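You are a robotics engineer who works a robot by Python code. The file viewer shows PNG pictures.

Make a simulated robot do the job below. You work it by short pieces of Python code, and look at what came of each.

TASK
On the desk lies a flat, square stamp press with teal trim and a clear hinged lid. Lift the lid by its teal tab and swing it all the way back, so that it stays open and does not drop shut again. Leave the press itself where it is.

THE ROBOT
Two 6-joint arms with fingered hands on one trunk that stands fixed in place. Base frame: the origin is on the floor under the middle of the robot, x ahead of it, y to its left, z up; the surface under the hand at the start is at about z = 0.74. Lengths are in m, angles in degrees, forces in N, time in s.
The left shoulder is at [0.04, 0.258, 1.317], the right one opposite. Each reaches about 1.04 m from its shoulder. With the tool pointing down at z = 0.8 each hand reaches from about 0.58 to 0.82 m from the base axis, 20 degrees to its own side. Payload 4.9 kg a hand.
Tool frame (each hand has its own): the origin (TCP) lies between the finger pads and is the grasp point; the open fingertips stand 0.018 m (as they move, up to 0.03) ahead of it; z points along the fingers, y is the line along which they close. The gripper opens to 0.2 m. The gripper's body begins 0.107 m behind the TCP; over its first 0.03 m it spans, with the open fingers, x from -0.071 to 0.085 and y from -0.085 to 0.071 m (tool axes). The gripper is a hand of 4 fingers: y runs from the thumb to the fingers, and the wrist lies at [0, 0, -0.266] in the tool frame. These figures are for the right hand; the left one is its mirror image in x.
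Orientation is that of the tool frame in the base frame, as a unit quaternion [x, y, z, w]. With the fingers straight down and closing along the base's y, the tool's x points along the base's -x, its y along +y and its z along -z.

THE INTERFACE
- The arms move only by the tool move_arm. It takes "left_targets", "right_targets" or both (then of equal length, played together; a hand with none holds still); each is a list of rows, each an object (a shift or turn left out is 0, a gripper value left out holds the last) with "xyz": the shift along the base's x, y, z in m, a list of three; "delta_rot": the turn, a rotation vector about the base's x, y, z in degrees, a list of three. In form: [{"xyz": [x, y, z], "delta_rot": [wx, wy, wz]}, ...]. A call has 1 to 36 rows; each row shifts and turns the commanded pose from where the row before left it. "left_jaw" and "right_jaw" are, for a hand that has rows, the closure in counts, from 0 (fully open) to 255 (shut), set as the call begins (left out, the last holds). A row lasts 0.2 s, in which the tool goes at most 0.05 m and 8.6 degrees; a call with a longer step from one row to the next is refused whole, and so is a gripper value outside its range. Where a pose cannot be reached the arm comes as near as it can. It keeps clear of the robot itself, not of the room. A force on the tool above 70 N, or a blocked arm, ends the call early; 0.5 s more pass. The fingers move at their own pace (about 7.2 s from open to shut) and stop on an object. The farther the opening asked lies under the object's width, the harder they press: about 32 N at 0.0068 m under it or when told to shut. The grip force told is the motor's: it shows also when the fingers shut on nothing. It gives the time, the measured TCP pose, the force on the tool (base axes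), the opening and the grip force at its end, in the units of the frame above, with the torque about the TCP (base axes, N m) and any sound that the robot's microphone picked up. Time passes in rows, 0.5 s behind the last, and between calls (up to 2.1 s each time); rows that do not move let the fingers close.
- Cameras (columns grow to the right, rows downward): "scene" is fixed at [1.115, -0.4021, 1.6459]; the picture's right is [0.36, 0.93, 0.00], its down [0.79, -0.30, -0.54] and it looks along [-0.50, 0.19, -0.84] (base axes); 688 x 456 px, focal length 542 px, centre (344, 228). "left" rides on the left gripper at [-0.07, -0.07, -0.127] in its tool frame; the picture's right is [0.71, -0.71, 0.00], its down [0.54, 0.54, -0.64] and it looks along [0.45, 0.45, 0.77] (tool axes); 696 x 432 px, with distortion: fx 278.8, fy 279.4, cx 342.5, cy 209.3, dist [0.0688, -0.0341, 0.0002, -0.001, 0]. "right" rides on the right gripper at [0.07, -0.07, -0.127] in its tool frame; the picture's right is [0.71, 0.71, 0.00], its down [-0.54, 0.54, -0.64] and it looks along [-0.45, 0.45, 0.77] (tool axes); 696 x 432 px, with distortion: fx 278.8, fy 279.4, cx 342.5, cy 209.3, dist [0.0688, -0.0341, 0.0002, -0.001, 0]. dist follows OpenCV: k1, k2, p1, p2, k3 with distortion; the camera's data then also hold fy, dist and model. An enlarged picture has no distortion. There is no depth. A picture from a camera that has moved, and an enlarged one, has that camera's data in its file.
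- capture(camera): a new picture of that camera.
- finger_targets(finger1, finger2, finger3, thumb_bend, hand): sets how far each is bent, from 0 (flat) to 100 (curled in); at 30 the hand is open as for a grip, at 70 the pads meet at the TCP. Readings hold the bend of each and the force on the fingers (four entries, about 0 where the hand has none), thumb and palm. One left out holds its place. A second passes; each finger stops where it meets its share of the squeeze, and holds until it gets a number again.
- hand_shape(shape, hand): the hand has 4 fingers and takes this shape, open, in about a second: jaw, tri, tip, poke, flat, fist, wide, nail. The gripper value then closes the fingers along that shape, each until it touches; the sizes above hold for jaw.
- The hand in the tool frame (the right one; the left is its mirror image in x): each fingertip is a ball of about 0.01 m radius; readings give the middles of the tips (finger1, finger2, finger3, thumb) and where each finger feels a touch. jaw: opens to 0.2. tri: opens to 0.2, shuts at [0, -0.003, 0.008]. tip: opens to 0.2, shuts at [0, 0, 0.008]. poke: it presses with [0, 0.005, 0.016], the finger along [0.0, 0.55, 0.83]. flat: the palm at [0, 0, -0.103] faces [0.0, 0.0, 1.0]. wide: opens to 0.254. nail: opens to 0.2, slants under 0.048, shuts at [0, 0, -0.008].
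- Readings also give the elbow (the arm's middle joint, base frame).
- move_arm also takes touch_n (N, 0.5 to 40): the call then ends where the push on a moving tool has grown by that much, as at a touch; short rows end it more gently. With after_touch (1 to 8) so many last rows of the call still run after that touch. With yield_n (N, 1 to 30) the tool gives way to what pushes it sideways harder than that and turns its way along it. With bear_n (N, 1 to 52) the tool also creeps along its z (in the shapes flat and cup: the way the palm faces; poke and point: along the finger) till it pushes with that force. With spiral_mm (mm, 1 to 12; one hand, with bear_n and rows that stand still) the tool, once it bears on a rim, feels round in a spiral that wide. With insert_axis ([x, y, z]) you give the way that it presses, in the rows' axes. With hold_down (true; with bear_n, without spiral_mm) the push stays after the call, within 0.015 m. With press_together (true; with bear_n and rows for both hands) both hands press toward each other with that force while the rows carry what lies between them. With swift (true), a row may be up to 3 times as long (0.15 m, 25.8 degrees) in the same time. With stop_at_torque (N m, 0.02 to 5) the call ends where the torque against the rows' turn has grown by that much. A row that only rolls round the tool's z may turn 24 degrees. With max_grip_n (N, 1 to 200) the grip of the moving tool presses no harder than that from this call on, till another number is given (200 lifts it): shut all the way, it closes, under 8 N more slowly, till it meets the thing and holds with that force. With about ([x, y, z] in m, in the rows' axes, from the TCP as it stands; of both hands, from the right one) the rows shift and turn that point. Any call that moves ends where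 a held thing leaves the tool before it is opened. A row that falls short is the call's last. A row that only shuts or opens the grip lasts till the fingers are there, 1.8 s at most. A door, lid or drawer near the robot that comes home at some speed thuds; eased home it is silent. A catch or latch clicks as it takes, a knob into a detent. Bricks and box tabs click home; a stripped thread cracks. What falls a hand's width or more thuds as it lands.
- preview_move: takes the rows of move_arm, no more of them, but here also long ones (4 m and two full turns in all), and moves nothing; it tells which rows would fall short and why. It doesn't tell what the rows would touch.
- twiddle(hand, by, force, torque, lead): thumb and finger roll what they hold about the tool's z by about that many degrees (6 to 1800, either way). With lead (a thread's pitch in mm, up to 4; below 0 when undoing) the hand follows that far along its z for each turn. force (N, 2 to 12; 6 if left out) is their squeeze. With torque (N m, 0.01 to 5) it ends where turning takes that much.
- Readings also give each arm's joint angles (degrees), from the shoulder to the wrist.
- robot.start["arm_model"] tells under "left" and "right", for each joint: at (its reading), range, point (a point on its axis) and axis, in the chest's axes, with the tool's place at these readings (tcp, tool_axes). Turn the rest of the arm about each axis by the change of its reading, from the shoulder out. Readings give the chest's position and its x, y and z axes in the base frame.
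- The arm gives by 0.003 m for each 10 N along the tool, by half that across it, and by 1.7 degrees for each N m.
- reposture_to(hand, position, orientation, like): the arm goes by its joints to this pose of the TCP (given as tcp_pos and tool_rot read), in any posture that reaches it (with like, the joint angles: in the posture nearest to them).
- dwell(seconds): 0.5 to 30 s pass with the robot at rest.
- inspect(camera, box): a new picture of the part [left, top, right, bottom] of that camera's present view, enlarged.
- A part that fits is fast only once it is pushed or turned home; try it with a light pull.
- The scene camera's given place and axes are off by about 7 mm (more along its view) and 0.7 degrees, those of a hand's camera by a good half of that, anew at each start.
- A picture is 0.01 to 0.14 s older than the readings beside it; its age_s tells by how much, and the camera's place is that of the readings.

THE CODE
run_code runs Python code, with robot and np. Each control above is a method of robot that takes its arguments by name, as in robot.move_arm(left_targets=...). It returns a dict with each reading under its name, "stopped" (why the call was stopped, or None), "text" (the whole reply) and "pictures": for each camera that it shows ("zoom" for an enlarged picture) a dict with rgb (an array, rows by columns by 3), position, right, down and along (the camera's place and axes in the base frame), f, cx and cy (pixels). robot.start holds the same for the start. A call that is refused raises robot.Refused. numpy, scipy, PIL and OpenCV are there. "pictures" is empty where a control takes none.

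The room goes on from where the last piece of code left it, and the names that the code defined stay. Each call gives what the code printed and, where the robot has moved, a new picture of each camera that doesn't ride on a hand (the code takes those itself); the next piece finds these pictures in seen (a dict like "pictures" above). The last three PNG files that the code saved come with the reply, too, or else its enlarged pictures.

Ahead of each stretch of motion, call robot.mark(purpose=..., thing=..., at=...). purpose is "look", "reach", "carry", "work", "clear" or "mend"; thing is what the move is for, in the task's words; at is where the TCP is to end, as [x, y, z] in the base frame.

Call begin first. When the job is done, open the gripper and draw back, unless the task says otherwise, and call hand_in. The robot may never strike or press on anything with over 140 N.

Request:
begin()

```text
The code runs in /workdir/runs/start0.
t: 0.0
left_tcp_pos: [0.7361, 0.2585, 0.8942]
left_tool_rot: [0.0, 1.0, 0.0, 0.0]
left_wrist_force: [0.4, -0.6, 0.2]
left_torque: [0.02, -0.01, 0.02]
left_width: 0.1995
left_finger_force: 0.1
left_shape: jaw
left_bend: [30.0, 30.0, 30.0, 30.0]
left_finger forces: [0.0, 0.0, 0.0, 0.0, 0.0, 0.1]
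left_fingertips: [[-0.1088, -0.0004, 0.0073], [-0.0003, 0.1106, 0.0085], [0.1092, -0.0004, 0.0075], [-0.0003, -0.1095, 0.0085]]
left_joint angles: [48.8, 0.0, 0.0, 55.2, 47.5, -130.9, 137.6]
left_elbow: [0.3397, 0.2598, 1.0962]
right_tcp_pos: [0.4867, -0.5533, 1.1063]
right_tool_rot: [0.257, 0.967, 0.0, 0.0]
right_wrist_force: [-0.9, 0.5, -0.4]
right_torque: [0.04, -0.02, -0.01]
right_width: 0.1997
right_finger_force: 0.0
right_shape: jaw
right_bend: [30.0, 30.0, 30.0, 30.0]
right_finger forces: [0.0, 0.1, 0.0, 0.0, 0.0, 0.1]
right_fingertips: [[0.1085, -0.0008, 0.0086], [0.0, 0.1091, 0.0077], [-0.109, -0.0001, 0.0078], [0.0004, -0.1105, 0.008]]
right_joint angles: [-10.5, 114.6, 0.0, 101.6, -94.1, 89.3, 104.4]
right_elbow: [0.0995, -0.5961, 1.4632]
chest position: [0.0005, -0.0002, 1.3169]
chest axes: [[1.0, 0.0, 0.0], [0.0, 1.0, 0.0], [0.0, 0.0, 1.0]]
at 0 s; pictures: scene
```

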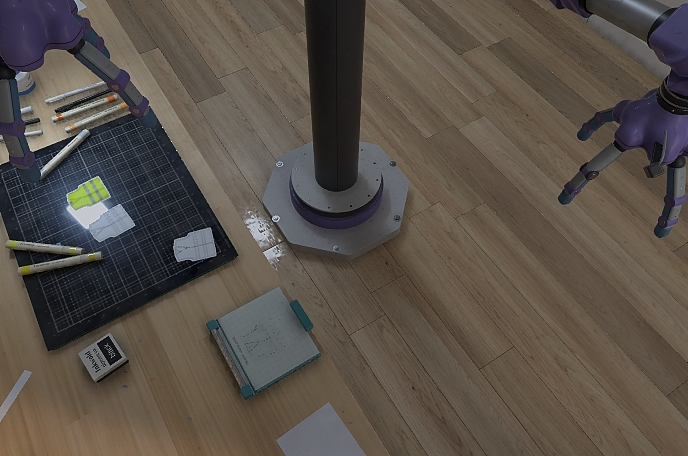

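```python
import json
from PIL import Image
print({k:(v if k not in('pictures',) else None) for k,v in robot.start.items() if k!='text'})
s=robot.start['pictures']['scene']
print({k:v for k,v in s.items() if k!='rgb'})
z=robot.inspect(camera='scene',box=[190,270,340,410])
print(z['text'])
Z=z['pictures']['zoom'];print({k:v for k,v in Z.items() if k!='rgb'},Z['rgb'].shape)
Image.fromarray(Z['rgb']).save('z.png')
l=robot.capture(camera='left');r=robot.capture(camera='right')
Image.fromarray(l['pictures']['left']['rgb']).save('l.png');Image.fromarray(r['pictures']['right']['rgb']).save('r.png')
print({k:v for k,v in l['pictures']['left'].items() if k!='rgb'})
```

```text
{'stopped': None, 't': 0.0, 'left_tcp_pos': [0.7361, 0.2585, 0.8942], 'left_tool_rot': [0.0, 1.0, 0.0, 0.0], 'left_wrist_force': [0.4, -0.6, 0.2], 'left_torque': [0.02, -0.01, 0.02], 'left_width': 0.1995, 'left_finger_force': 0.1, 'left_shape': 'jaw', 'left_bend': [30.0, 30.0, 30.0, 30.0], 'left_finger forces': [0.0, 0.0, 0.0, 0.0, 0.0, 0.1], 'left_fingertips': [[-0.1088, -0.0004, 0.0073], [-0.0003, 0.1106, 0.0085], [0.1092, -0.0004, 0.0075], [-0.0003, -0.1095, 0.0085]], 'left_joint angles': [48.8, 0.0, 0.0, 55.2, 47.5, -130.9, 137.6], 'left_elbow': [0.3397, 0.2598, 1.0962], 'right_tcp_pos': [0.4867, -0.5533, 1.1063], 'right_tool_rot': [0.257, 0.967, 0.0, 0.0], 'right_wrist_force': [-0.9, 0.5, -0.4], 'right_torque': [0.04, -0.02, -0.01], 'right_width': 0.1997, 'right_finger_force': 0.0, 'right_shape': 'jaw', 'right_bend': [30.0, 30.0, 30.0, 30.0], 'right_finger forces': [0.0, 0.1, 0.0, 0.0, 0.0, 0.1], 'right_fingertips': [[0.1085, -0.0008, 0.0086], [0.0, 0.1091, 0.0077], [-0.109, -0.0001, 0.0078], [0.0004, -0.1105, 0.008]], 'right_joint angles': [-10.5, 114.6, 0.0, 101.6, -94.1, 89.3, 104.4], 'right_elbow':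 [0.0995, -0.5961, 1.4632], 'chest position': [0.0005, -0.0002, 1.3169], 'chest axes': [[1.0, 0.0, 0.0], [0.0, 1.0, 0.0], [0.0, 0.0, 1.0]], 'pictures': None, 'arm_model': {'left': {'at': [48.77, -0.01, 0.0, 55.17, 47.52, -130.92, 137.57], 'range': [[-66.0, 170.0], [-23.0, 147.0], [0.0, 0.0], [2.0, 144.0], [-164.0, 164.0], [-164.0, 164.0], [-172.0, 172.0]], 'point': [[0.04, 0.1816, 0.0], [0.04, 0.2581, 0.0], [0.1242, 0.2581, -0.0738], [0.3422, 0.258, -0.2213], [0.4737, 0.258, -0.2224], [0.7363, 0.258, -0.1573], [0.7363, 0.258, -0.2123]], 'axis': [[0.0, -1.0, 0.0], [0.6591, 0.0, 0.7521], [0.0, 0.0, 0.0], [-0.0002, -1.0, 0.0001], [-0.9706, 0.0001, -0.2409], [-0.6394, -0.5846, 0.4995], [0.0001, -0.0013, 1.0]], 'slides': [False, False, False, False, False, False, False], 'tcp': [0.7362, 0.2583, -0.423], 'tool_axes': [[-1.0, 0.0004, 0.0001], [0.0004, 1.0, 0.0013], [-0.0001, 0.0013, -1.0]]}, 'right': {'at': [-10.45, 114.59, 0.0, 101.58, -94.1, 89.25, 104.37], 'range': [[-66.0, 170.0], [-23.0, 147.0], [0.0, 0.0], [2.0, 144.0], [-164.0, 164.0], [-164.0, 164.0], [-172.0, 172.0]], 'point': [[0.04, -0.1817, 0.0], [0.04, -0.2581, 0.0], [0.0485, -0.3599, 0.0458], [0.1004, -0.5975, 0.1467], [0.23, -0.6034, 0.1256], [0.4865, -0.554, 0.0553], [0.4865, -0.554, 0.0003]], 'axis': [[0.0, -1.0, 0.0], [-0.9834, 0.0, 0.1815], [0.0, 0.0, 0.0], [0.165, 0.416, 0.8942], [0.9482, 0.1826, -0.2599], [0.2296, 0.835, -0.5001], [0.0, 0.0001, -1.0]], 'slides': [False, False, False, False, False, False, False], 'tcp': [0.4865, -0.554, -0.2105], 'tool_axes': [[-0.8683, 0.4961, 0.0], [0.4961, 0.8683, 0.0001], [0.0, 0.0001, -1.0]]}}}
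{'position': array([ 1.115 , -0.4021,  1.6459]), 'right': array([0.3582, 0.9337, 0.    ]), 'down': array([ 0.7885, -0.3025, -0.5355]), 'along': array([-0.4999,  0.1918, -0.8446]), 'f': 542.4, 'cx': 344.0, 'cy': 228.0, 'age_s': 0.031}
3.26 times; it has an f, cx and cy of its own
{'position': array([ 1.115 , -0.4021,  1.6459]), 'right': array([0.3582, 0.9337, 0.    ]), 'down': array([ 0.7885, -0.3025, -0.5355]), 'along': array([-0.4999,  0.1918, -0.8446]), 'f': 1766.7, 'cx': 601.3, 'cy': -136.8, 'age_s': 0.031} (456, 688, 3)
{'position': array([0.8046, 0.1874, 1.0201]), 'right': array([-0.7072, -0.707 , -0.0014]), 'down': array([-0.5413,  0.5402,  0.6444]), 'along': array([-0.4548,  0.4564, -0.7647]), 'f': 278.8, 'cx': 342.5, 'cy': 209.3, 'fy': 279.4, 'dist': array([ 0.0688, -0.0341,  0.0002, -0.001 ,  0.    ]), 'model': 'radial', 'age_s': 0.037}
at 0 s; pictures: z.png, l.png, r.png
```

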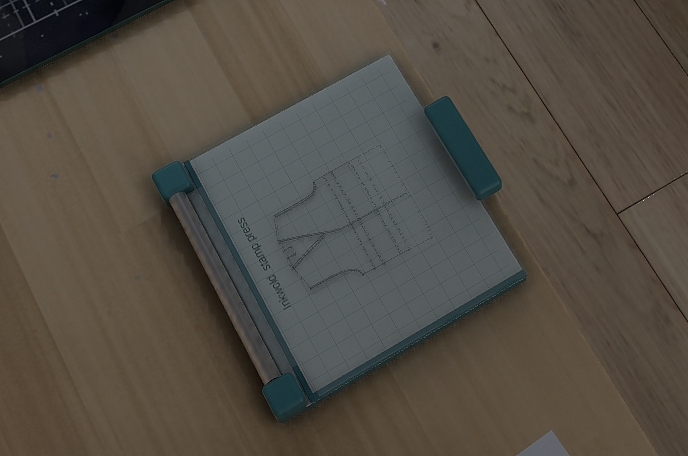

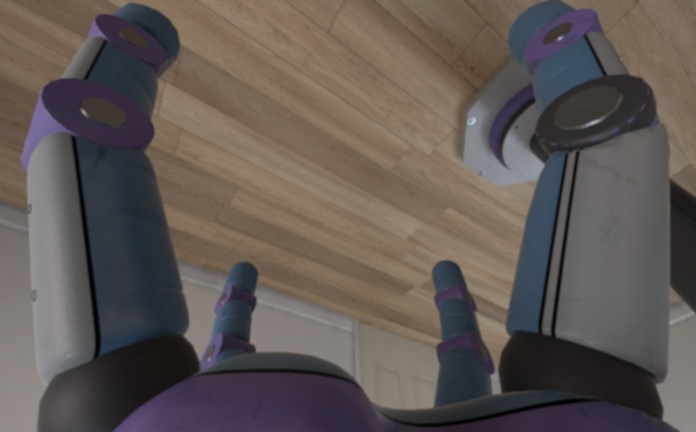

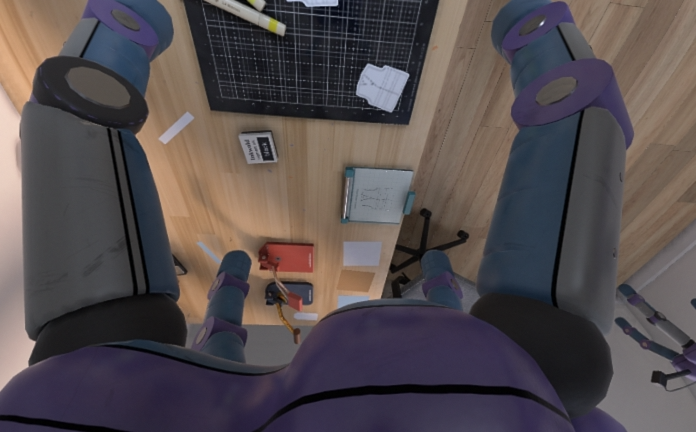

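```python
import cv2
def ray(c,u,v):
    if 'dist' in c and c.get('dist') is not None:
        K=np.array([[c['f'],0,c['cx']],[0,c.get('fy',c['f']),c['cy']],[0,0,1]])
        x,y=cv2.undistortPoints(np.array([[[u,v]]],float),K,np.array(c['dist'])).ravel()
    else:
        x,y=(u-c['cx'])/c['f'],(v-c['cy'])/c.get('fy',c['f'])
    d=x*np.array(c['right'])+y*np.array(c['down'])+np.array(c['along'])
    return np.array(c['position']),d/np.linalg.norm(d)
def onz(c,u,v,z):
    p,d=ray(c,u,v);return p+d*(z-p[2])/d[2]
def proj(c,P):
    q=np.array(P)-c['position'];x,y,z=q@c['right'],q@c['down'],q@c['along']
    if 'dist' in c and c.get('dist') is not None:
        K=np.array([[c['f'],0,c['cx']],[0,c.get('fy',c['f']),c['cy']],[0,0,1]])
        return cv2.projectPoints(np.array([[x,y,z]],float),np.zeros(3),np.zeros(3),K,np.array(c['dist']))[0].ravel()
    return np.array([c['cx']+c['f']*x/z,c['cy']+c.get('fy',c['f'])*y/z])
def tri(obs):
    A=np.zeros((3,3));b=np.zeros(3)
    R=[ray(*o) for o in obs]
    for p,d in R:
        M=np.eye(3)-np.outer(d,d);A+=M;b+=M@p
    X=np.linalg.solve(A,b)
    return X,[np.linalg.norm(np.cross(X-p,d)) for p,d in R]
np.set_printoptions(precision=4,suppress=True)
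def bright(a,g=1.8): return np.clip(a.astype(float)*g,0,255).astype(np.uint8)
ZR=robot.inspect(camera='right',box=[325,155,430,235])['pictures']['zoom']
print({k:v for k,v in ZR.items() if k!='rgb'},ZR['rgb'].shape)
Image.fromarray(ZR['rgb']).resize((1392,864),Image.LANCZOS).save('zr.png')
Z2=robot.inspect(camera='scene',box=[270,285,340,365])['pictures']['zoom']
Image.fromarray(bright(Z2['rgb'])).resize((1376,912),Image.LANCZOS).save('z2.png')
Image.fromarray(bright(Z['rgb'])).resize((1376,912),Image.LANCZOS).save('z.png')
for p in [(388,55),(527,277),(312,403),(190,160),(447,97),(501,183),(480,196),(425,110)]:
    print(p,onz(Z,*p,0.755))
```

```text
{'position': array([ 0.3933, -0.5796,  1.2338]), 'right': array([-0.2636,  0.9647, -0.0013]), 'down': array([0.7387, 0.2027, 0.6429]), 'along': array([ 0.6204,  0.1686, -0.766 ]), 'f': 1519.2, 'cx': 158.6, 'cy': 294.4, 'age_s': 0.036} (434, 696, 3)
(388, 55) [ 0.6635 -0.3565  0.755 ]
(527, 277) [ 0.8117 -0.3271  0.755 ]
(312, 403) [ 0.8343 -0.4494  0.755 ]
(190, 160) [ 0.6852 -0.4749  0.755 ]
(447, 97) [ 0.6996 -0.3338  0.755 ]
(501, 183) [ 0.7578 -0.3226  0.755 ]
(480, 196) [ 0.7607 -0.3355  0.755 ]
(425, 110) [ 0.7027 -0.3475  0.755 ]
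at 0 s; pictures: zr.png, z2.png, z.png
```

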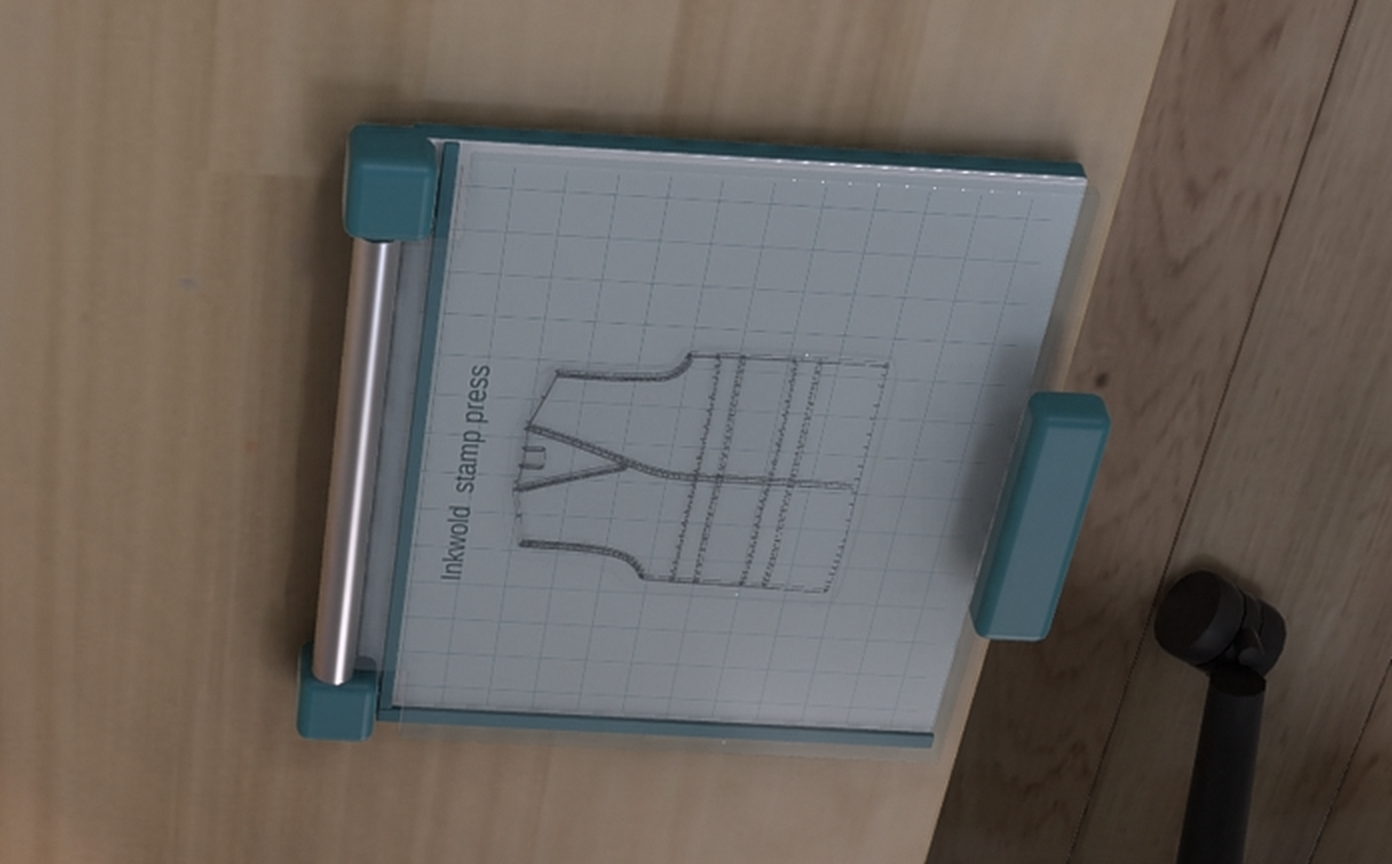

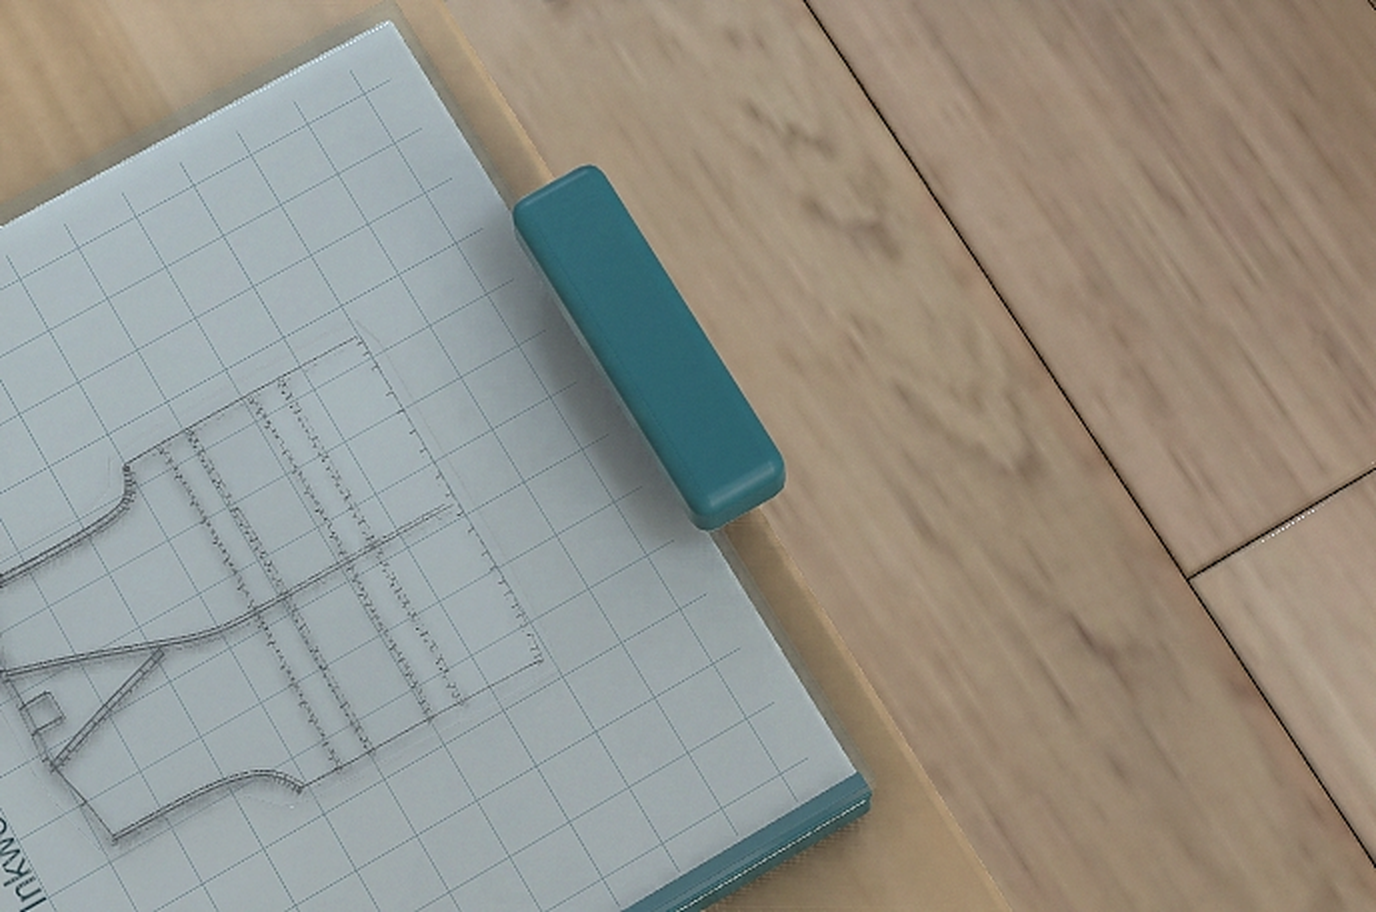

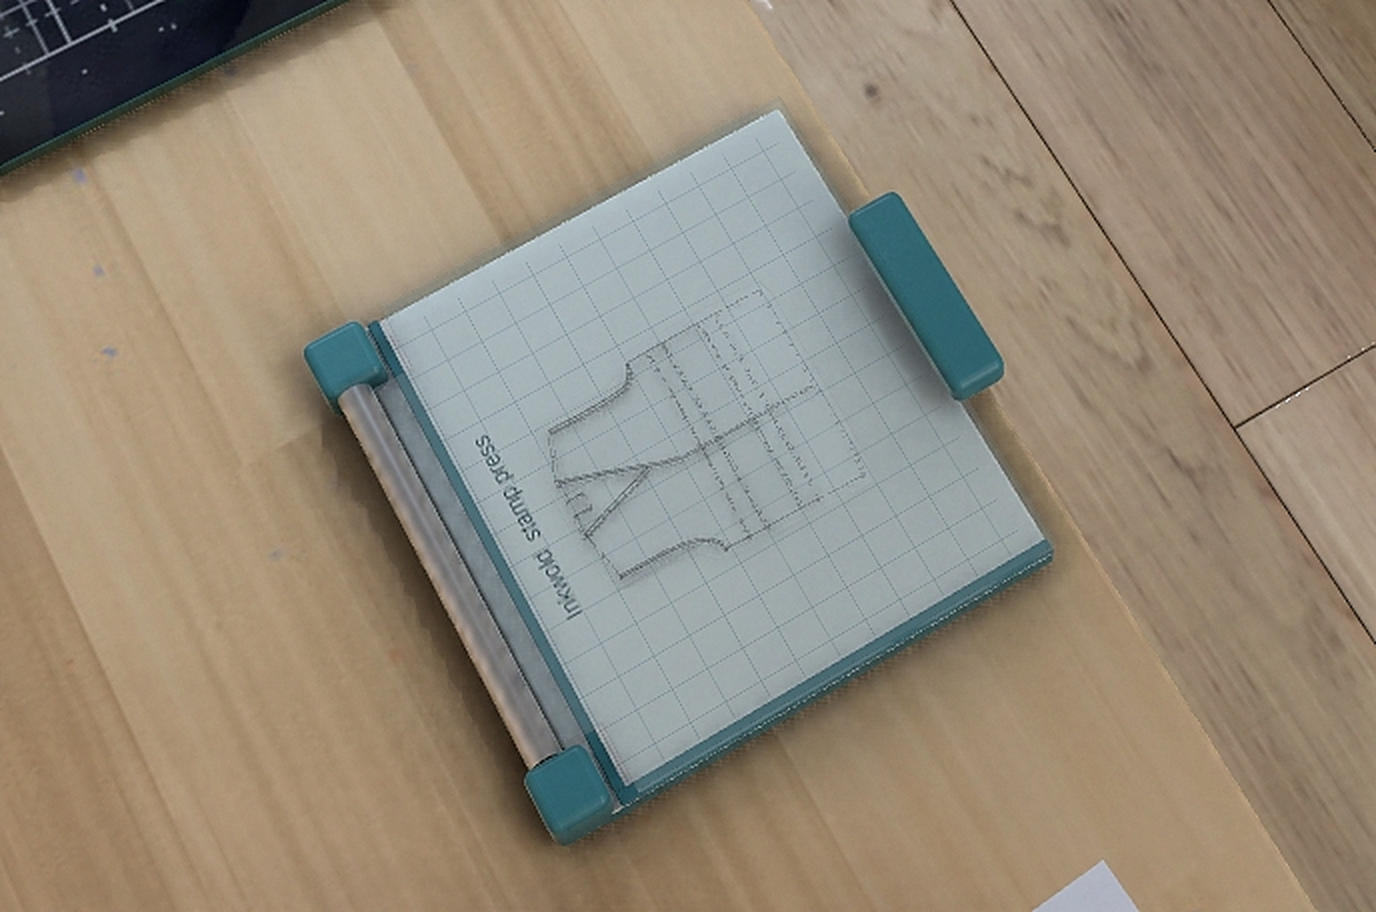

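```python
def h(p,sy=2.0): return ((p[0]+.5)/2-.5,(p[1]+.5)/sy-.5)
pairs={'platecorner':((1086,181),(778,110)),'V':((628,465),(648,467)),'v1':((888,365),(761,290)),'v2':((827,591),(865,477)),'v3':((557,373),(551,431)),'v4':((522,544),(621,578)),
'tealc':((932,735),(1046,542)),'innerc':((393,707),(627,786)),
'tab_a':((1106,418),(893,194)),'tab_b':((1046,637),(1001,366)),'tab_c':((985,635),(956,388)),'tab_d':((1043,420),(851,214)),
'blk1':((388,200),(342,352)),'blk2':((335,710),(568,790)),'Ink':((451,578),(574,615)),'ss':((480,367),(483,438))}
for k,(a,b) in pairs.items():
    X,e=tri([(ZR,*h(a,864/434)),(Z,*h(b))]);print(k,X,np.round(e,4))
S=robot.start['pictures']['scene'];R0=r['pictures']['right']
for k,(a,b) in {'mat':((409,124),(238,255)),'mat2':((211,110),(48,350)),'paper':((380,241),(329,402)),'paper2':((343,241),(277,440))}.items():
    X,e=tri([(R0,*a),(S,*b)]);print(k,X,np.round(e,4))
A=robot.inspect(camera='right',box=[385,180,430,222])['pictures']['zoom']
Image.fromarray(bright(A['rgb'],1.5)).resize((1392,868),Image.LANCZOS).save('a.png')
B=robot.inspect(camera='scene',box=[215,350,290,405])['pictures']['zoom']
Image.fromarray(bright(B['rgb'])).resize((1376,912),Image.LANCZOS).save('b.png')
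C=robot.inspect(camera='right',box=[330,160,375,200])['pictures']['zoom']
Image.fromarray(bright(C['rgb'],1.5)).resize((1392,868),Image.LANCZOS).save('c.png')
```

```text
platecorner [ 0.6563 -0.3559  0.7403] [0.0007 0.0007]
V [ 0.7447 -0.4188  0.7403] [0.0006 0.0006]
v1 [ 0.7069 -0.3762  0.7402] [0.0002 0.0002]
v2 [ 0.7674 -0.3656  0.738 ] [0.0002 0.0002]
v3 [ 0.7259 -0.4403  0.741 ] [0.0006 0.0006]
v4 [ 0.7712 -0.4336  0.7396] [0.001 0.001]
tealc [ 0.8015 -0.3267  0.7367] [0.0002 0.0002]
innerc [ 0.8239 -0.4468  0.7385] [0.0015 0.0015]
tab_a [ 0.699  -0.3347  0.7535] [0.0008 0.0008]
tab_b [ 0.7564 -0.3226  0.7521] [0. 0.]
tab_c [ 0.7584 -0.3359  0.7533] [0.0002 0.0002]
tab_d [ 0.7015 -0.3475  0.7555] [0.0008 0.0008]
blk1 [ 0.6888 -0.4865  0.752 ] [0.0006 0.0006]
blk2 [ 0.8219 -0.4607  0.7457] [0.0015 0.0015]
Ink [ 0.7788 -0.4473  0.7462] [0.0013 0.0013]
ss [ 0.7241 -0.4574  0.7476] [0.0007 0.0007]
mat [ 0.5645 -0.408   0.7421] [0.0001 0.0001]
mat2 [ 0.633  -0.7562  0.7467] [0.005 0.005]
paper [ 0.8832 -0.3419  0.7254] [0.0023 0.0023]
paper2 [ 0.909  -0.4383  0.7259] [0.0003 0.0003]
at 0 s; pictures: a.png, b.png, c.png
```

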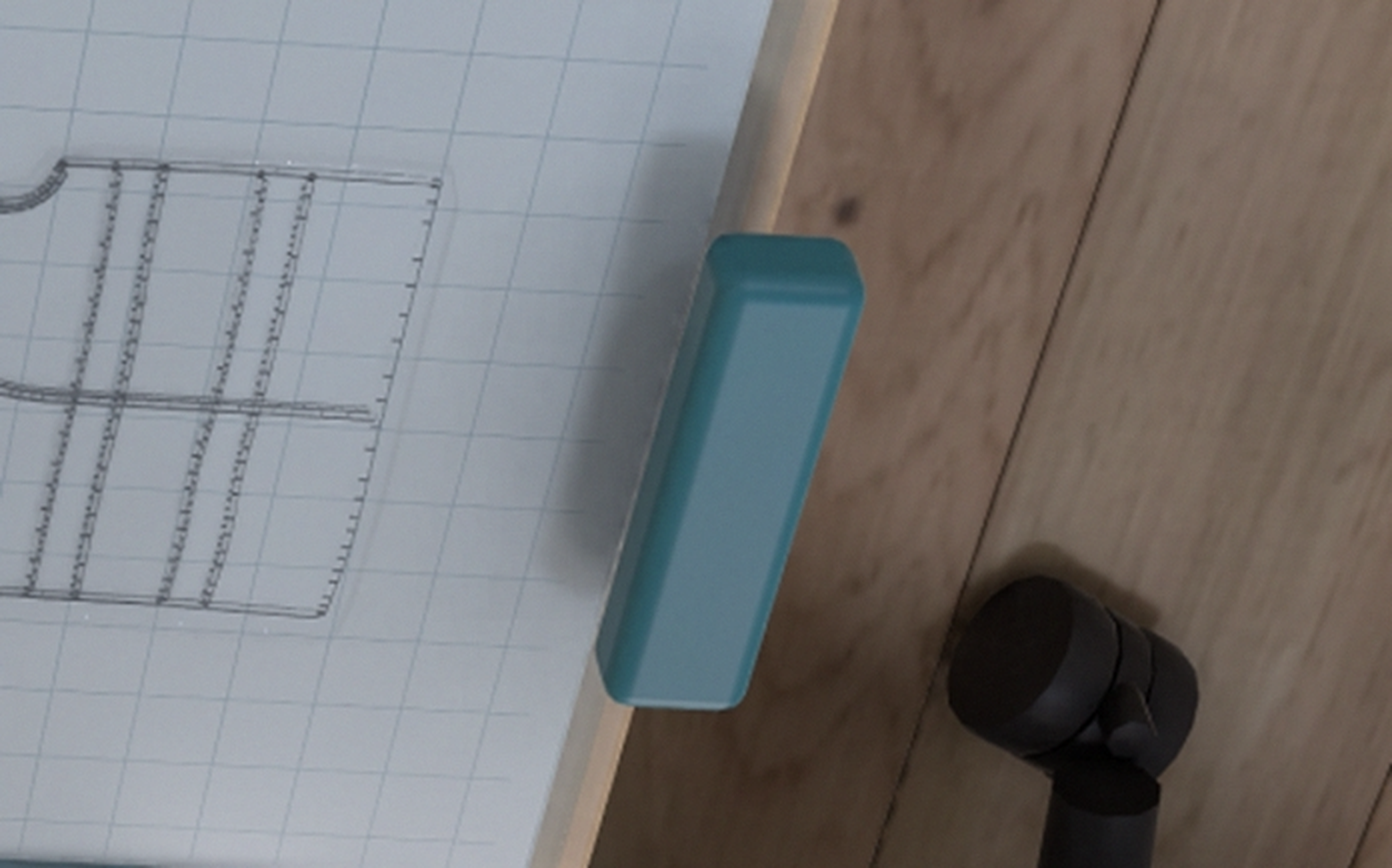

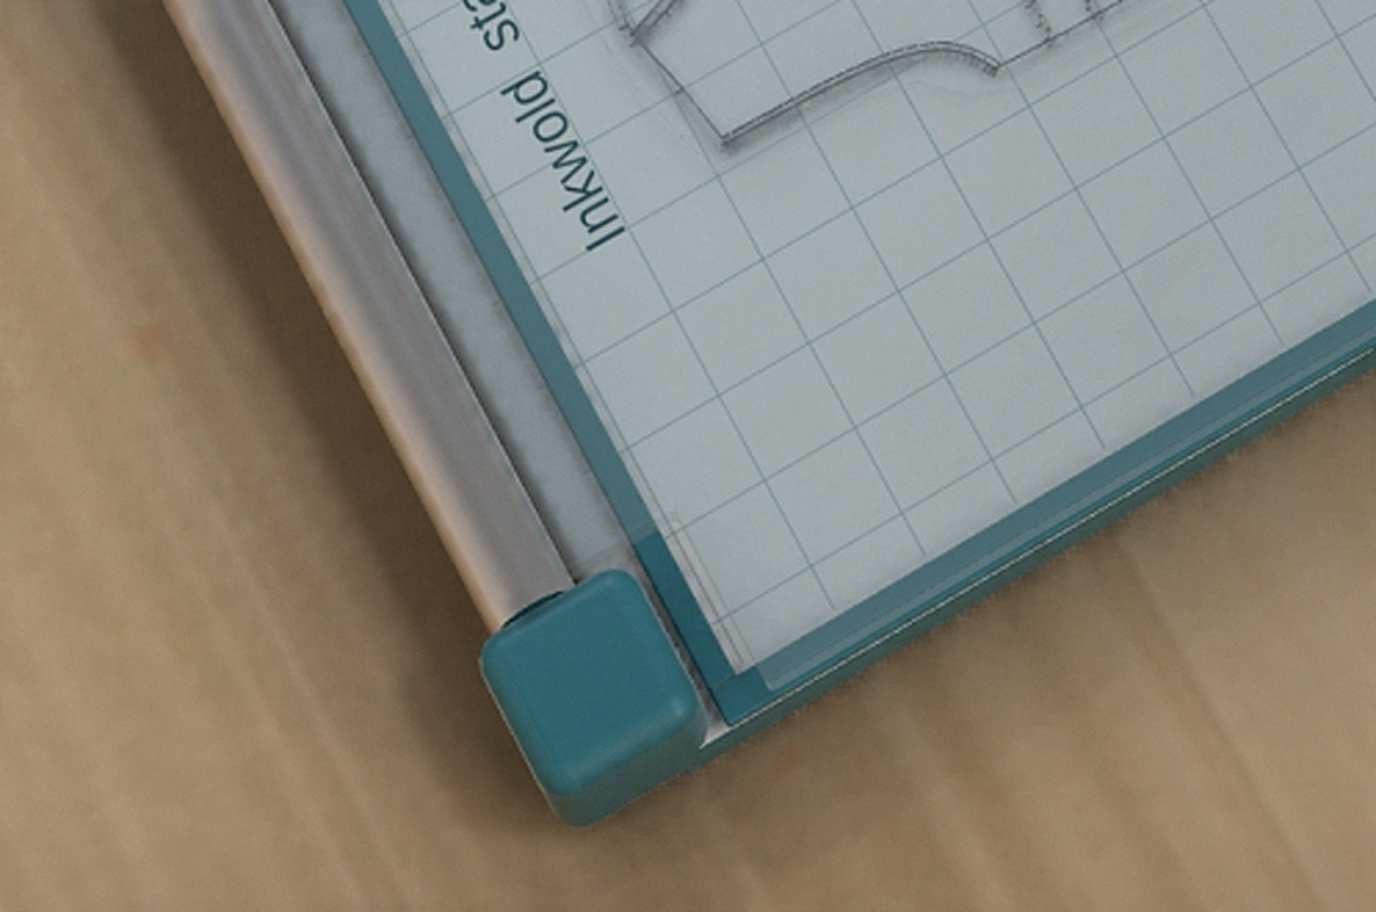

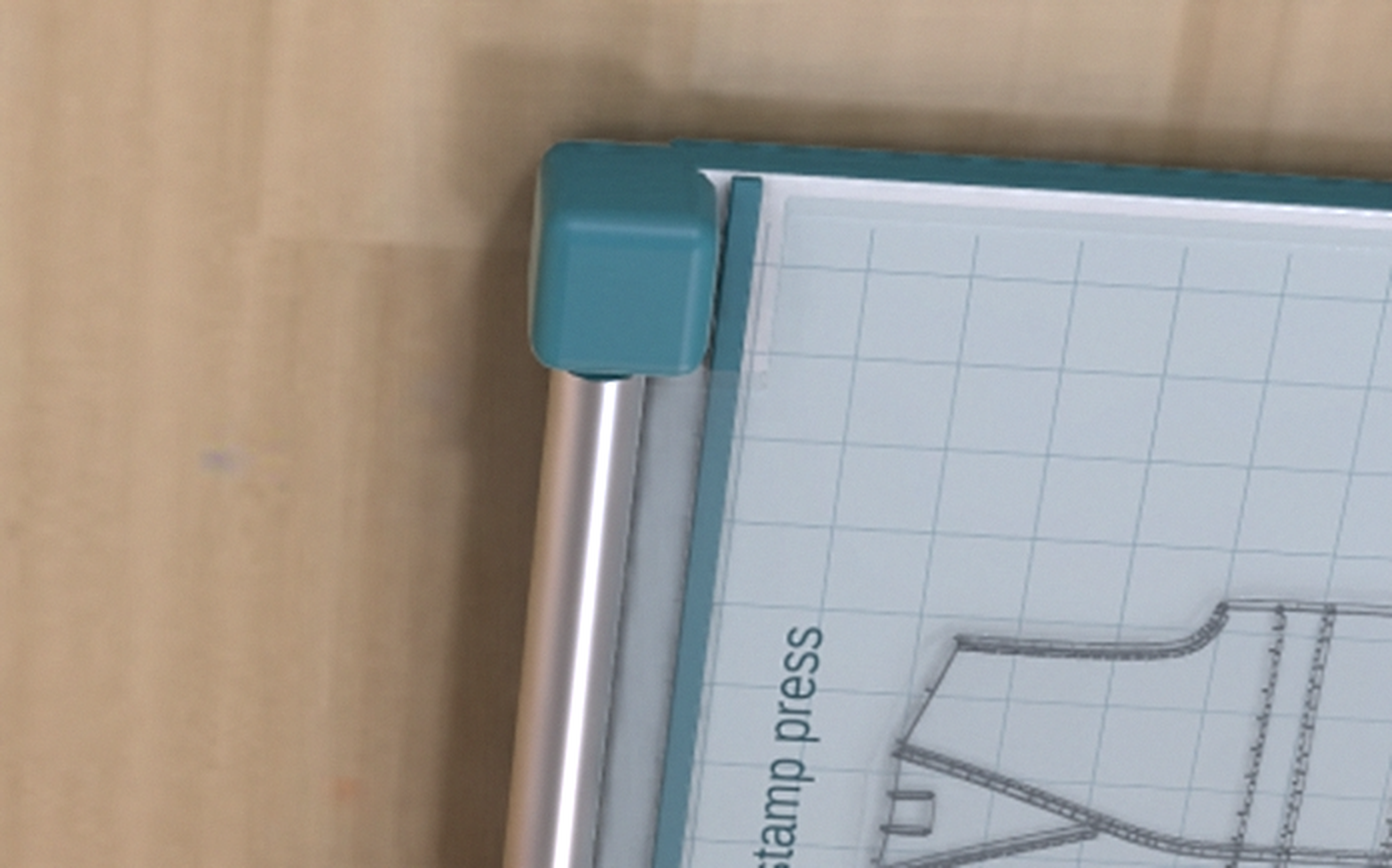

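```python
from scipy.spatial.transform import Rotation as Rot
from scipy.optimize import least_squares
H=np.array([0.755,-0.4736,0.752]);a=np.array([0.982,0.191,0]);a/=np.linalg.norm(a);n=np.array([a[1],-a[0],0]);up=np.array([0,0,1.])
def loc(P): q=P-H;return np.array([q@a,q@n,q@up])
for p in [(79,354),(110,333),(128,360),(97,381)]: print('ink',loc(onz(S,*p,0.75)))
for p in [(238,255),(48,350)]: print('mat',loc(onz(S,*p,0.735)))
for p in [(445,0),(1010,910)]: print('edge',loc(onz(Z2,*h(p),0.733)))
for p in [(1174,0),(925,862)]: print('edgeR',loc(onz(ZR,*h(p),0.733)))
M=robot.start['arm_model']['right'];CH=np.array(robot.start['chest position'])
def fk(q):
    p=np.array(M['tcp']);R=np.array(M['tool_axes']).T
    for i in range(6,-1,-1):
        ax=np.array(M['axis'][i])
        if not ax.any(): continue
        Ri=Rot.from_rotvec(ax/np.linalg.norm(ax)*np.radians(q[i]-M['at'][i])).as_matrix();o=np.array(M['point'][i])
        p=o+Ri@(p-o);R=Ri@R
    return p+CH,R
idx=[0,1,3,4,5,6];lo=np.array(M['range'])[idx,0];hi=np.array(M['range'])[idx,1]
def ik(p,R,q0):
    def f(x):
        q=np.zeros(7);q[idx]=x;pp,RR=fk(q)
        return np.r_[pp-p,0.2*Rot.from_matrix(RR@R.T).as_rotvec()]
    s=least_squares(f,np.clip(np.array(q0)[idx],lo+.01,hi-.01),bounds=(lo,hi),x_scale=50,max_nfev=60)
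    q=np.zeros(7);q[idx]=s.x;return q,np.linalg.norm(s.fun)
def toolR(t,out=0,roll=0):
    z=-up*np.cos(np.radians(t))+n*np.sin(np.radians(t));y=a;x=np.cross(y,z)
    return np.c_[x,y,z]@Rot.from_euler('x',-out,degrees=True).as_matrix()@Rot.from_euler('z',roll,degrees=True).as_matrix()
q0=np.array(M['at'])
for t in [0,15,30,45]:
    q=q0;print('tilt',t)
    for th in [0,45,90,110,130,150,170,180]:
        P=H+0.143*(-n*np.cos(np.radians(th))+up*np.sin(np.radians(th)));R=toolR(t)
        q,e=ik(P-R[:,2]*0.018,R,q);print(th,np.round(q),round(e,4))
D=robot.inspect(camera='scene',box=[540,60,688,250])['pictures']['zoom']
Image.fromarray(bright(D['rgb'])).resize((1376,912),Image.LANCZOS).save('a.png')
E=robot.inspect(camera='scene',box=[0,0,200,200])['pictures']['zoom']
Image.fromarray(bright(E['rgb'])).resize((1376,912),Image.LANCZOS).save('b.png')
```

```text
ink [-0.1383  0.2155 -0.002 ]
ink [-0.147  0.158 -0.002]
ink [-0.084   0.1483 -0.002 ]
ink [-0.0769  0.2044 -0.002 ]
mat [-0.1787 -0.1015 -0.017 ]
mat [-0.1825  0.2626 -0.017 ]
edge [-0.0767 -0.1457 -0.019 ]
edge [ 0.1024 -0.1449 -0.019 ]
edgeR [-0.11   -0.1431 -0.019 ]
edgeR [ 0.1158 -0.1428 -0.019 ]
tilt 0
0 [-63. 147.   0.  99. -34.  -9. 172.] 0.1831
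45 [-60. 147.   0.  84.  15.  27. 112.] 0.128
90 [-63. 147.   0.  70.  -4.  40. 123.] 0.0938
110 [-66. 147.   0.  63.  -8.  42. 124.] 0.0854
130 [-66. 147.   0.  65. -15.  36. 132.] 0.0916
150 [-66. 147.   0.  67. -22.  30. 141.] 0.1144
170 [-66. 146.   0.  71. -28.  24. 149.] 0.1459
180 [-66. 145.   0.  73. -30.  21. 151.] 0.1622
tilt 15
0 [-64. 147.   0.  98. -36. -11. 172.] 0.1912
45 [-57. 147.   0.  92.   8.  11. 121.] 0.149
90 [-58. 147.   0.  80. -21.  23. 142.] 0.1112
110 [-62. 147.   0.  72. -20.  27. 139.] 0.0999
130 [-66. 147.   0.  68. -22.  27. 140.] 0.0952
150 [-66. 147.   0.  71. -36.  22. 154.] 0.1087
170 [-66. 147.   0.  74. -49.  19. 169.] 0.1374
180 [-66. 147.   0.  75. -52.  18. 172.] 0.1541
tilt 30
0 [-65. 147.   0.  97. -38. -12. 172.] 0.2115
45 [-56. 147.   0.  96. -44.   2. 172.] 0.1739
90 [-56. 147.   0.  86. -52.  15. 172.] 0.1331
110 [-59. 147.   0.  80. -54.  16. 172.] 0.1196
130 [-65. 147.   0.  74. -53.  16. 171.] 0.1121
150 [-66. 147.   0.  73. -55.  17. 172.] 0.1177
170 [-66. 147.   0.  74. -57.  18. 172.] 0.1435
180 [-66. 147.   0.  75. -57.  18. 172.] 0.1602
tilt 45
0 [-65. 147.   0. 101. -10. -22. 142.] 0.2383
45 [-55. 147.   0. 104.  24. -20. 107.] 0.1995
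90 [-54. 147.   0.  96.  55. -21.  76.] 0.156
110 [-58. 147.   0.  89.  62. -21.  68.] 0.1417
130 [-64. 147.   0.  82.  66. -18.  64.] 0.1334
150 [-66. 147.   0.  79.  70. -19.  60.] 0.1355
170 [-66. 147.   0.  81.  72. -20.  60.] 0.1565
180 [-66. 147.   0.  82.  71. -20.  61.] 0.1715
at 0 s; pictures: a.png, b.png
```

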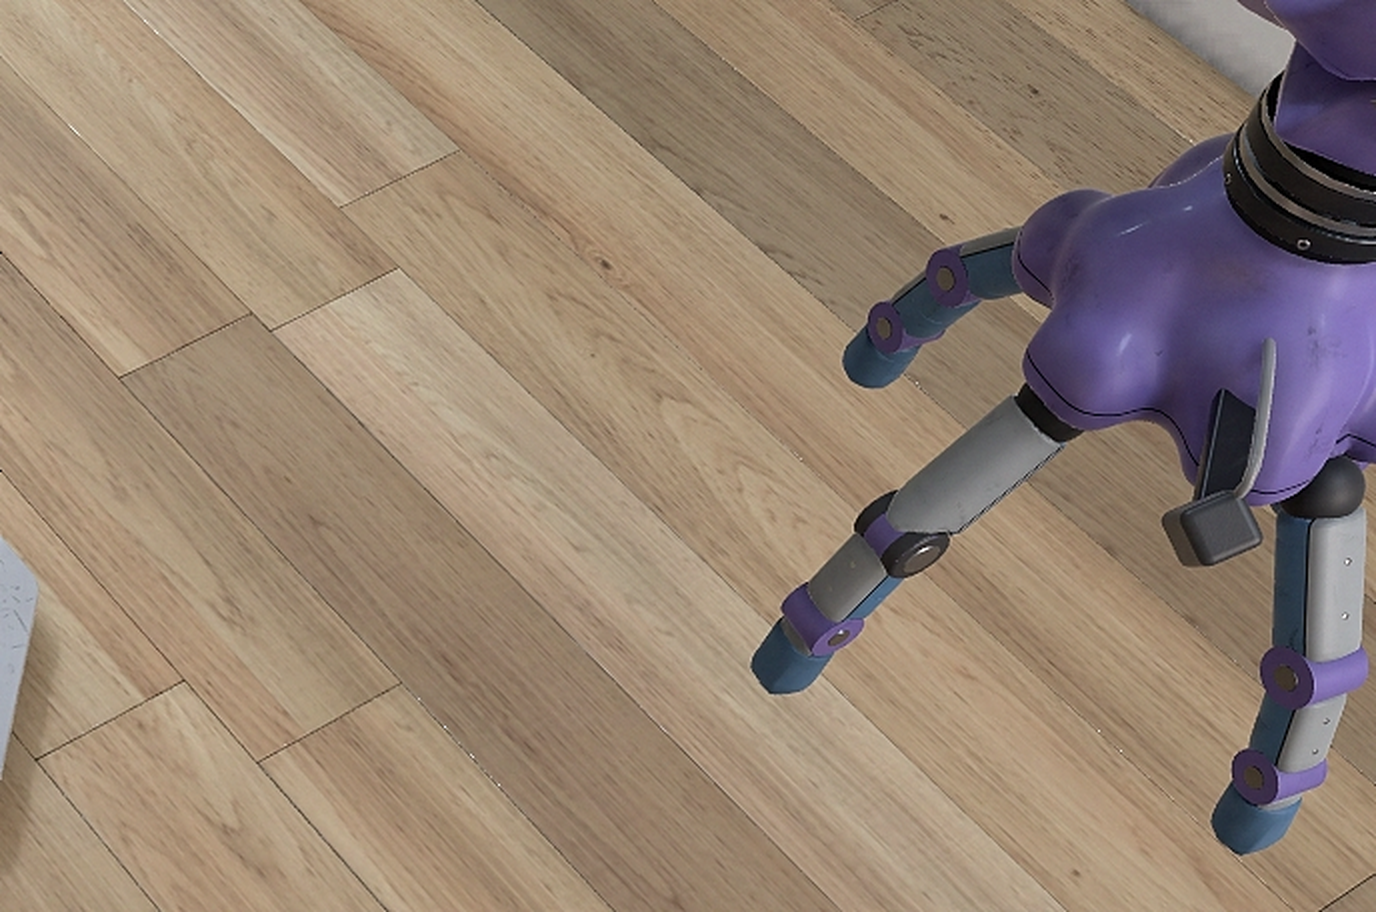

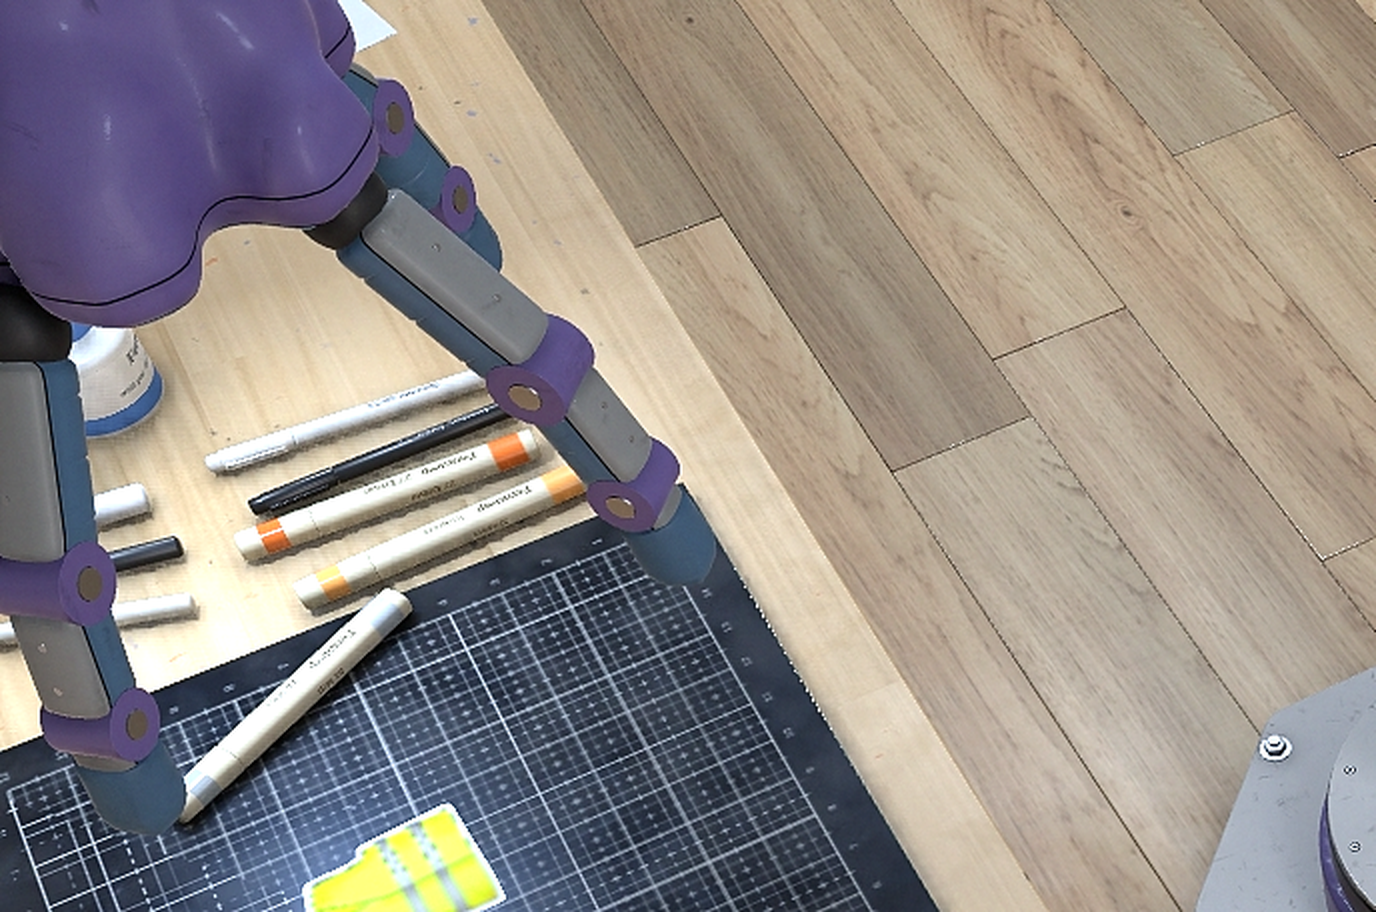

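```python
AX=[np.array(x)/max(np.linalg.norm(x),1e-9) for x in M['axis']];PT=[np.array(x) for x in M['point']]
KK=[np.array([[0,-x[2],x[1]],[x[2],0,-x[0]],[-x[1],x[0],0]]) for x in AX]
def fkJ(q):
    R=np.eye(3);t=CH.copy();axs=[];pts=[]
    for i in idx:
        axs.append(R@AX[i]);pts.append(R@PT[i]+t)
        an=np.radians(q[i]-M['at'][i]);Ri=np.eye(3)+np.sin(an)*KK[i]+(1-np.cos(an))*KK[i]@KK[i]
        t=t+R@(PT[i]-Ri@PT[i]);R=R@Ri
    p=R@np.array(M['tcp'])+t;axs=np.array(axs);pts=np.array(pts)
    return p,R@np.array(M['tool_axes']).T,np.r_[np.cross(axs,p-pts).T,0.2*axs.T],pts
def ik(p,R,q0,it=80):
    q=np.array(q0,float)
    for k in range(it):
        pp,RR,J,_=fkJ(q);e=np.r_[p-pp,0.2*Rot.from_matrix(R@RR.T).as_rotvec()]
        if np.linalg.norm(e)<2e-5:break
        d=np.linalg.solve(J.T@J+(1e-6+0.3*e@e+0.01*np.linalg.norm(e))*np.eye(6),J.T@e)
        q[idx]=np.clip(q[idx]+np.degrees(d),lo,hi)
    return q,np.linalg.norm(e)
rng=np.random.default_rng(0)
def allik(p,R,N=25):
    out=[]
    for k in range(N):
        q=np.zeros(7);q[idx]=rng.uniform(lo,hi);q[0]=rng.uniform(0,70);q[1]=rng.uniform(0,70);q[3]=50
        q,e=ik(p,R,q)
        if e<3e-4 and not any(np.abs(q-o).max()<4 for o in out): out.append(q)
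    return out
def arc(th,r=0.143): return H+r*(-n*np.cos(np.radians(th))+up*np.sin(np.radians(th)))
for t,o in [(0,0),(15,0),(30,0),(45,0),(15,10),(15,25),(30,10),(30,25)]:
    R=toolR(t,o);print('tilt',t,'out',o,R[:,2])
    for q in allik(arc(0)-R[:,2]*0.018,R):
        qs=q.copy();last=0;ql=q
        for th in range(5,186,5):
            q,e=ik(arc(th)-R[:,2]*0.018,R,q)
            if e>5e-4:break
            last=th;ql=q
        print('   ',np.round(qs),last,np.round(ql))
```

```text
tilt 0 out 0 [ 0.  0. -1.]
    [  47.    6.    0.   40.   38. -106.   18.] 100 [  68.   18.    0.   19.   41. -108.    6.]
    [ 47.   6.   0.  40. 151. 106. 131.] 100 [ 68.  18.   0.  19. 152. 108. 117.]
tilt 15 out 0 [ 0.0494 -0.2541 -0.9659]
    [  42.    0.    0.   47.   18. -105.   22.] 125 [ 65.  17.   0.  21.  23. -96.   4.]
    [ 42.   0.   0.  47. 133. 105. 136.] 125 [ 65.  17.   0.  21. 144.  96. 125.]
tilt 30 out 0 [ 0.0955 -0.4908 -0.866 ]
    [ 41.  -5.   0.  46. 115. 100. 145.] 145 [ 63.  14.   0.  17. 134.  82. 139.]
    [  41.   -5.    0.   46.   -3. -100.   26.] 145 [ 63.  14.   0.  17.   1. -82.   6.]
tilt 45 out 0 [ 0.135  -0.6941 -0.7071]
    [ 42. -10.   0.  36. -24. -95.  35.] 150 [ 57.  11.   0.  19. -19. -78.  16.]
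    [ 42. -10.   0.  36.  98.  95. 158.] 150 [ 57.  11.   0.  19. 118.  78. 153.]
tilt 15 out 10 [ 0.2191 -0.217  -0.9513]
    [ 32.   1.   0.  63.  19. -99.  18.] 155 [ 59.  22.   0.  22.  25. -78.  -8.]
    [ 32.   1.   0.  63. 138.  99. 137.] 155 [ 59.  22.   0.  22. 161.  78. 127.]
tilt 15 out 25 [ 0.4596 -0.1496 -0.8754]
    [ 20.   4.   0.  78.  19. -83.  10.] 185 [ 45.  25.   0.  30.  36. -58. -22.]
    [ 20.   4.   0.  78. 151.  83. 142.] 95 [ 31.  22.   0.  78. 164.  98. 130.]
tilt 30 out 10 [ 0.2645 -0.4502 -0.8529]
    [ 30.  -5.   0.  62.  -5. -93.  19.] 175 [ 53.  18.   0.  21.   3. -65.  -2.]
    [ 30.  -5.   0.  62. 120.  93. 143.] 175 [ 53.  18.   0.  21. 147.  65. 143.]
tilt 30 out 25 [ 0.5014 -0.3641 -0.7849]
    [ 18.  -3.   0.  77. 131.  76. 146.] 160 [ 32.  23.   0.  57. 164.  67. 137.]
    [ 18.  -3.   0.  77.  -6. -76.   9.] 185 [ 35.  22.   0.  43.  15. -54. -11.]
at 0 s; pictures: none, as the robot has not moved
```

```python
def pose(rd): return np.array(rd['right_tcp_pos']),Rot.from_quat(rd['right_tool_rot']).as_matrix()
p0,R0t=pose(robot.start)
def toolray(c,u,v,p,R):
    o,d=ray(c,u,v);return R.T@(o-p),R.T@d
for nm,px,axi,val in [('f1 pip',(557,91),1,-0.013),('f1 dip',(531,25),1,-0.012),('th pip',(97,89),0,0.013),('th dip',(125,19),0,0.012)]:
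    o,d=toolray(R0,*px,p0,R0t);print(nm,o+d*(val-o[axi])/d[axi])
for nm,px,axi,val in [('f2 base',(335,205),0,0),('f2 pip',(523,398),0,-0.013),('f2 dip',(620,507),0,-0.012),('f2 tip',(676,548),0,0)]:
    o,d=toolray(E,*h(px),p0,R0t);print(nm,o+d*(val-o[axi])/d[axi])
for t in robot.start['right_fingertips']:
    print('R tip',proj(E,p0+R0t@t)*2,proj(R0,p0+R0t@t))
pl=np.array(robot.start['left_tcp_pos']);Rl=Rot.from_quat(robot.start['left_tool_rot']).as_matrix()
for t in robot.start['left_fingertips']:
    print('L tip',proj(D,pl+Rl@t)*2)
F=robot.inspect(camera='right',box=[400,240,480,320])['pictures']['zoom']
im=cv2.resize(bright(F['rgb'],1.6),None,fx=2,fy=2,interpolation=cv2.INTER_CUBIC)
P=p0+R0t@robot.start['right_fingertips'][1];c=proj(F,P)*2+.5
cv2.circle(im,(int(c[0]),int(c[1])),int(2*F['f']*0.01/((P-F['position'])@F['along'])),(255,0,0),1)
Image.fromarray(im).save('a.png')
G=robot.inspect(camera='scene',box=[272,282,306,312])['pictures']['zoom']
Image.fromarray(bright(G['rgb'],2)).resize((1376,912),Image.LANCZOS).save('b.png')
G2=robot.inspect(camera='scene',box=[295,318,335,362])['pictures']['zoom']
Image.fromarray(bright(G2['rgb'],2.2)).resize((1376,912),Image.LANCZOS).save('c.png')
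print(G['f'],G2['f'],Z2['f'])
```

```text
f1 pip [ 0.09   -0.013  -0.0512]
f1 dip [ 0.1036 -0.012  -0.0095]
th pip [ 0.013  -0.0938 -0.0592]
th dip [ 0.012  -0.1077 -0.0221]
f2 base [ 0.      0.0474 -0.1147]
f2 pip [-0.013   0.0853 -0.066 ]
f2 dip [-0.012   0.0988 -0.0258]
f2 tip [-0.      0.1021  0.0027]
R tip [492.5538 281.9078] [532.1207  31.1562]
R tip [703.0552 562.1653] [444.4304 270.3775]
R tip [195.3055 804.4318] [242.6345 269.9033]
R tip [ 14.9971 480.7133] [150.7492  27.1315]
L tip [1223.6755  788.4028]
L tip [1278.7417  474.7774]
L tip [861.0648 348.3194]
L tip [777.7331 644.8351]
8244.5 5621.2 3091.7
at 0 s; pictures: a.png, b.png, c.png
```

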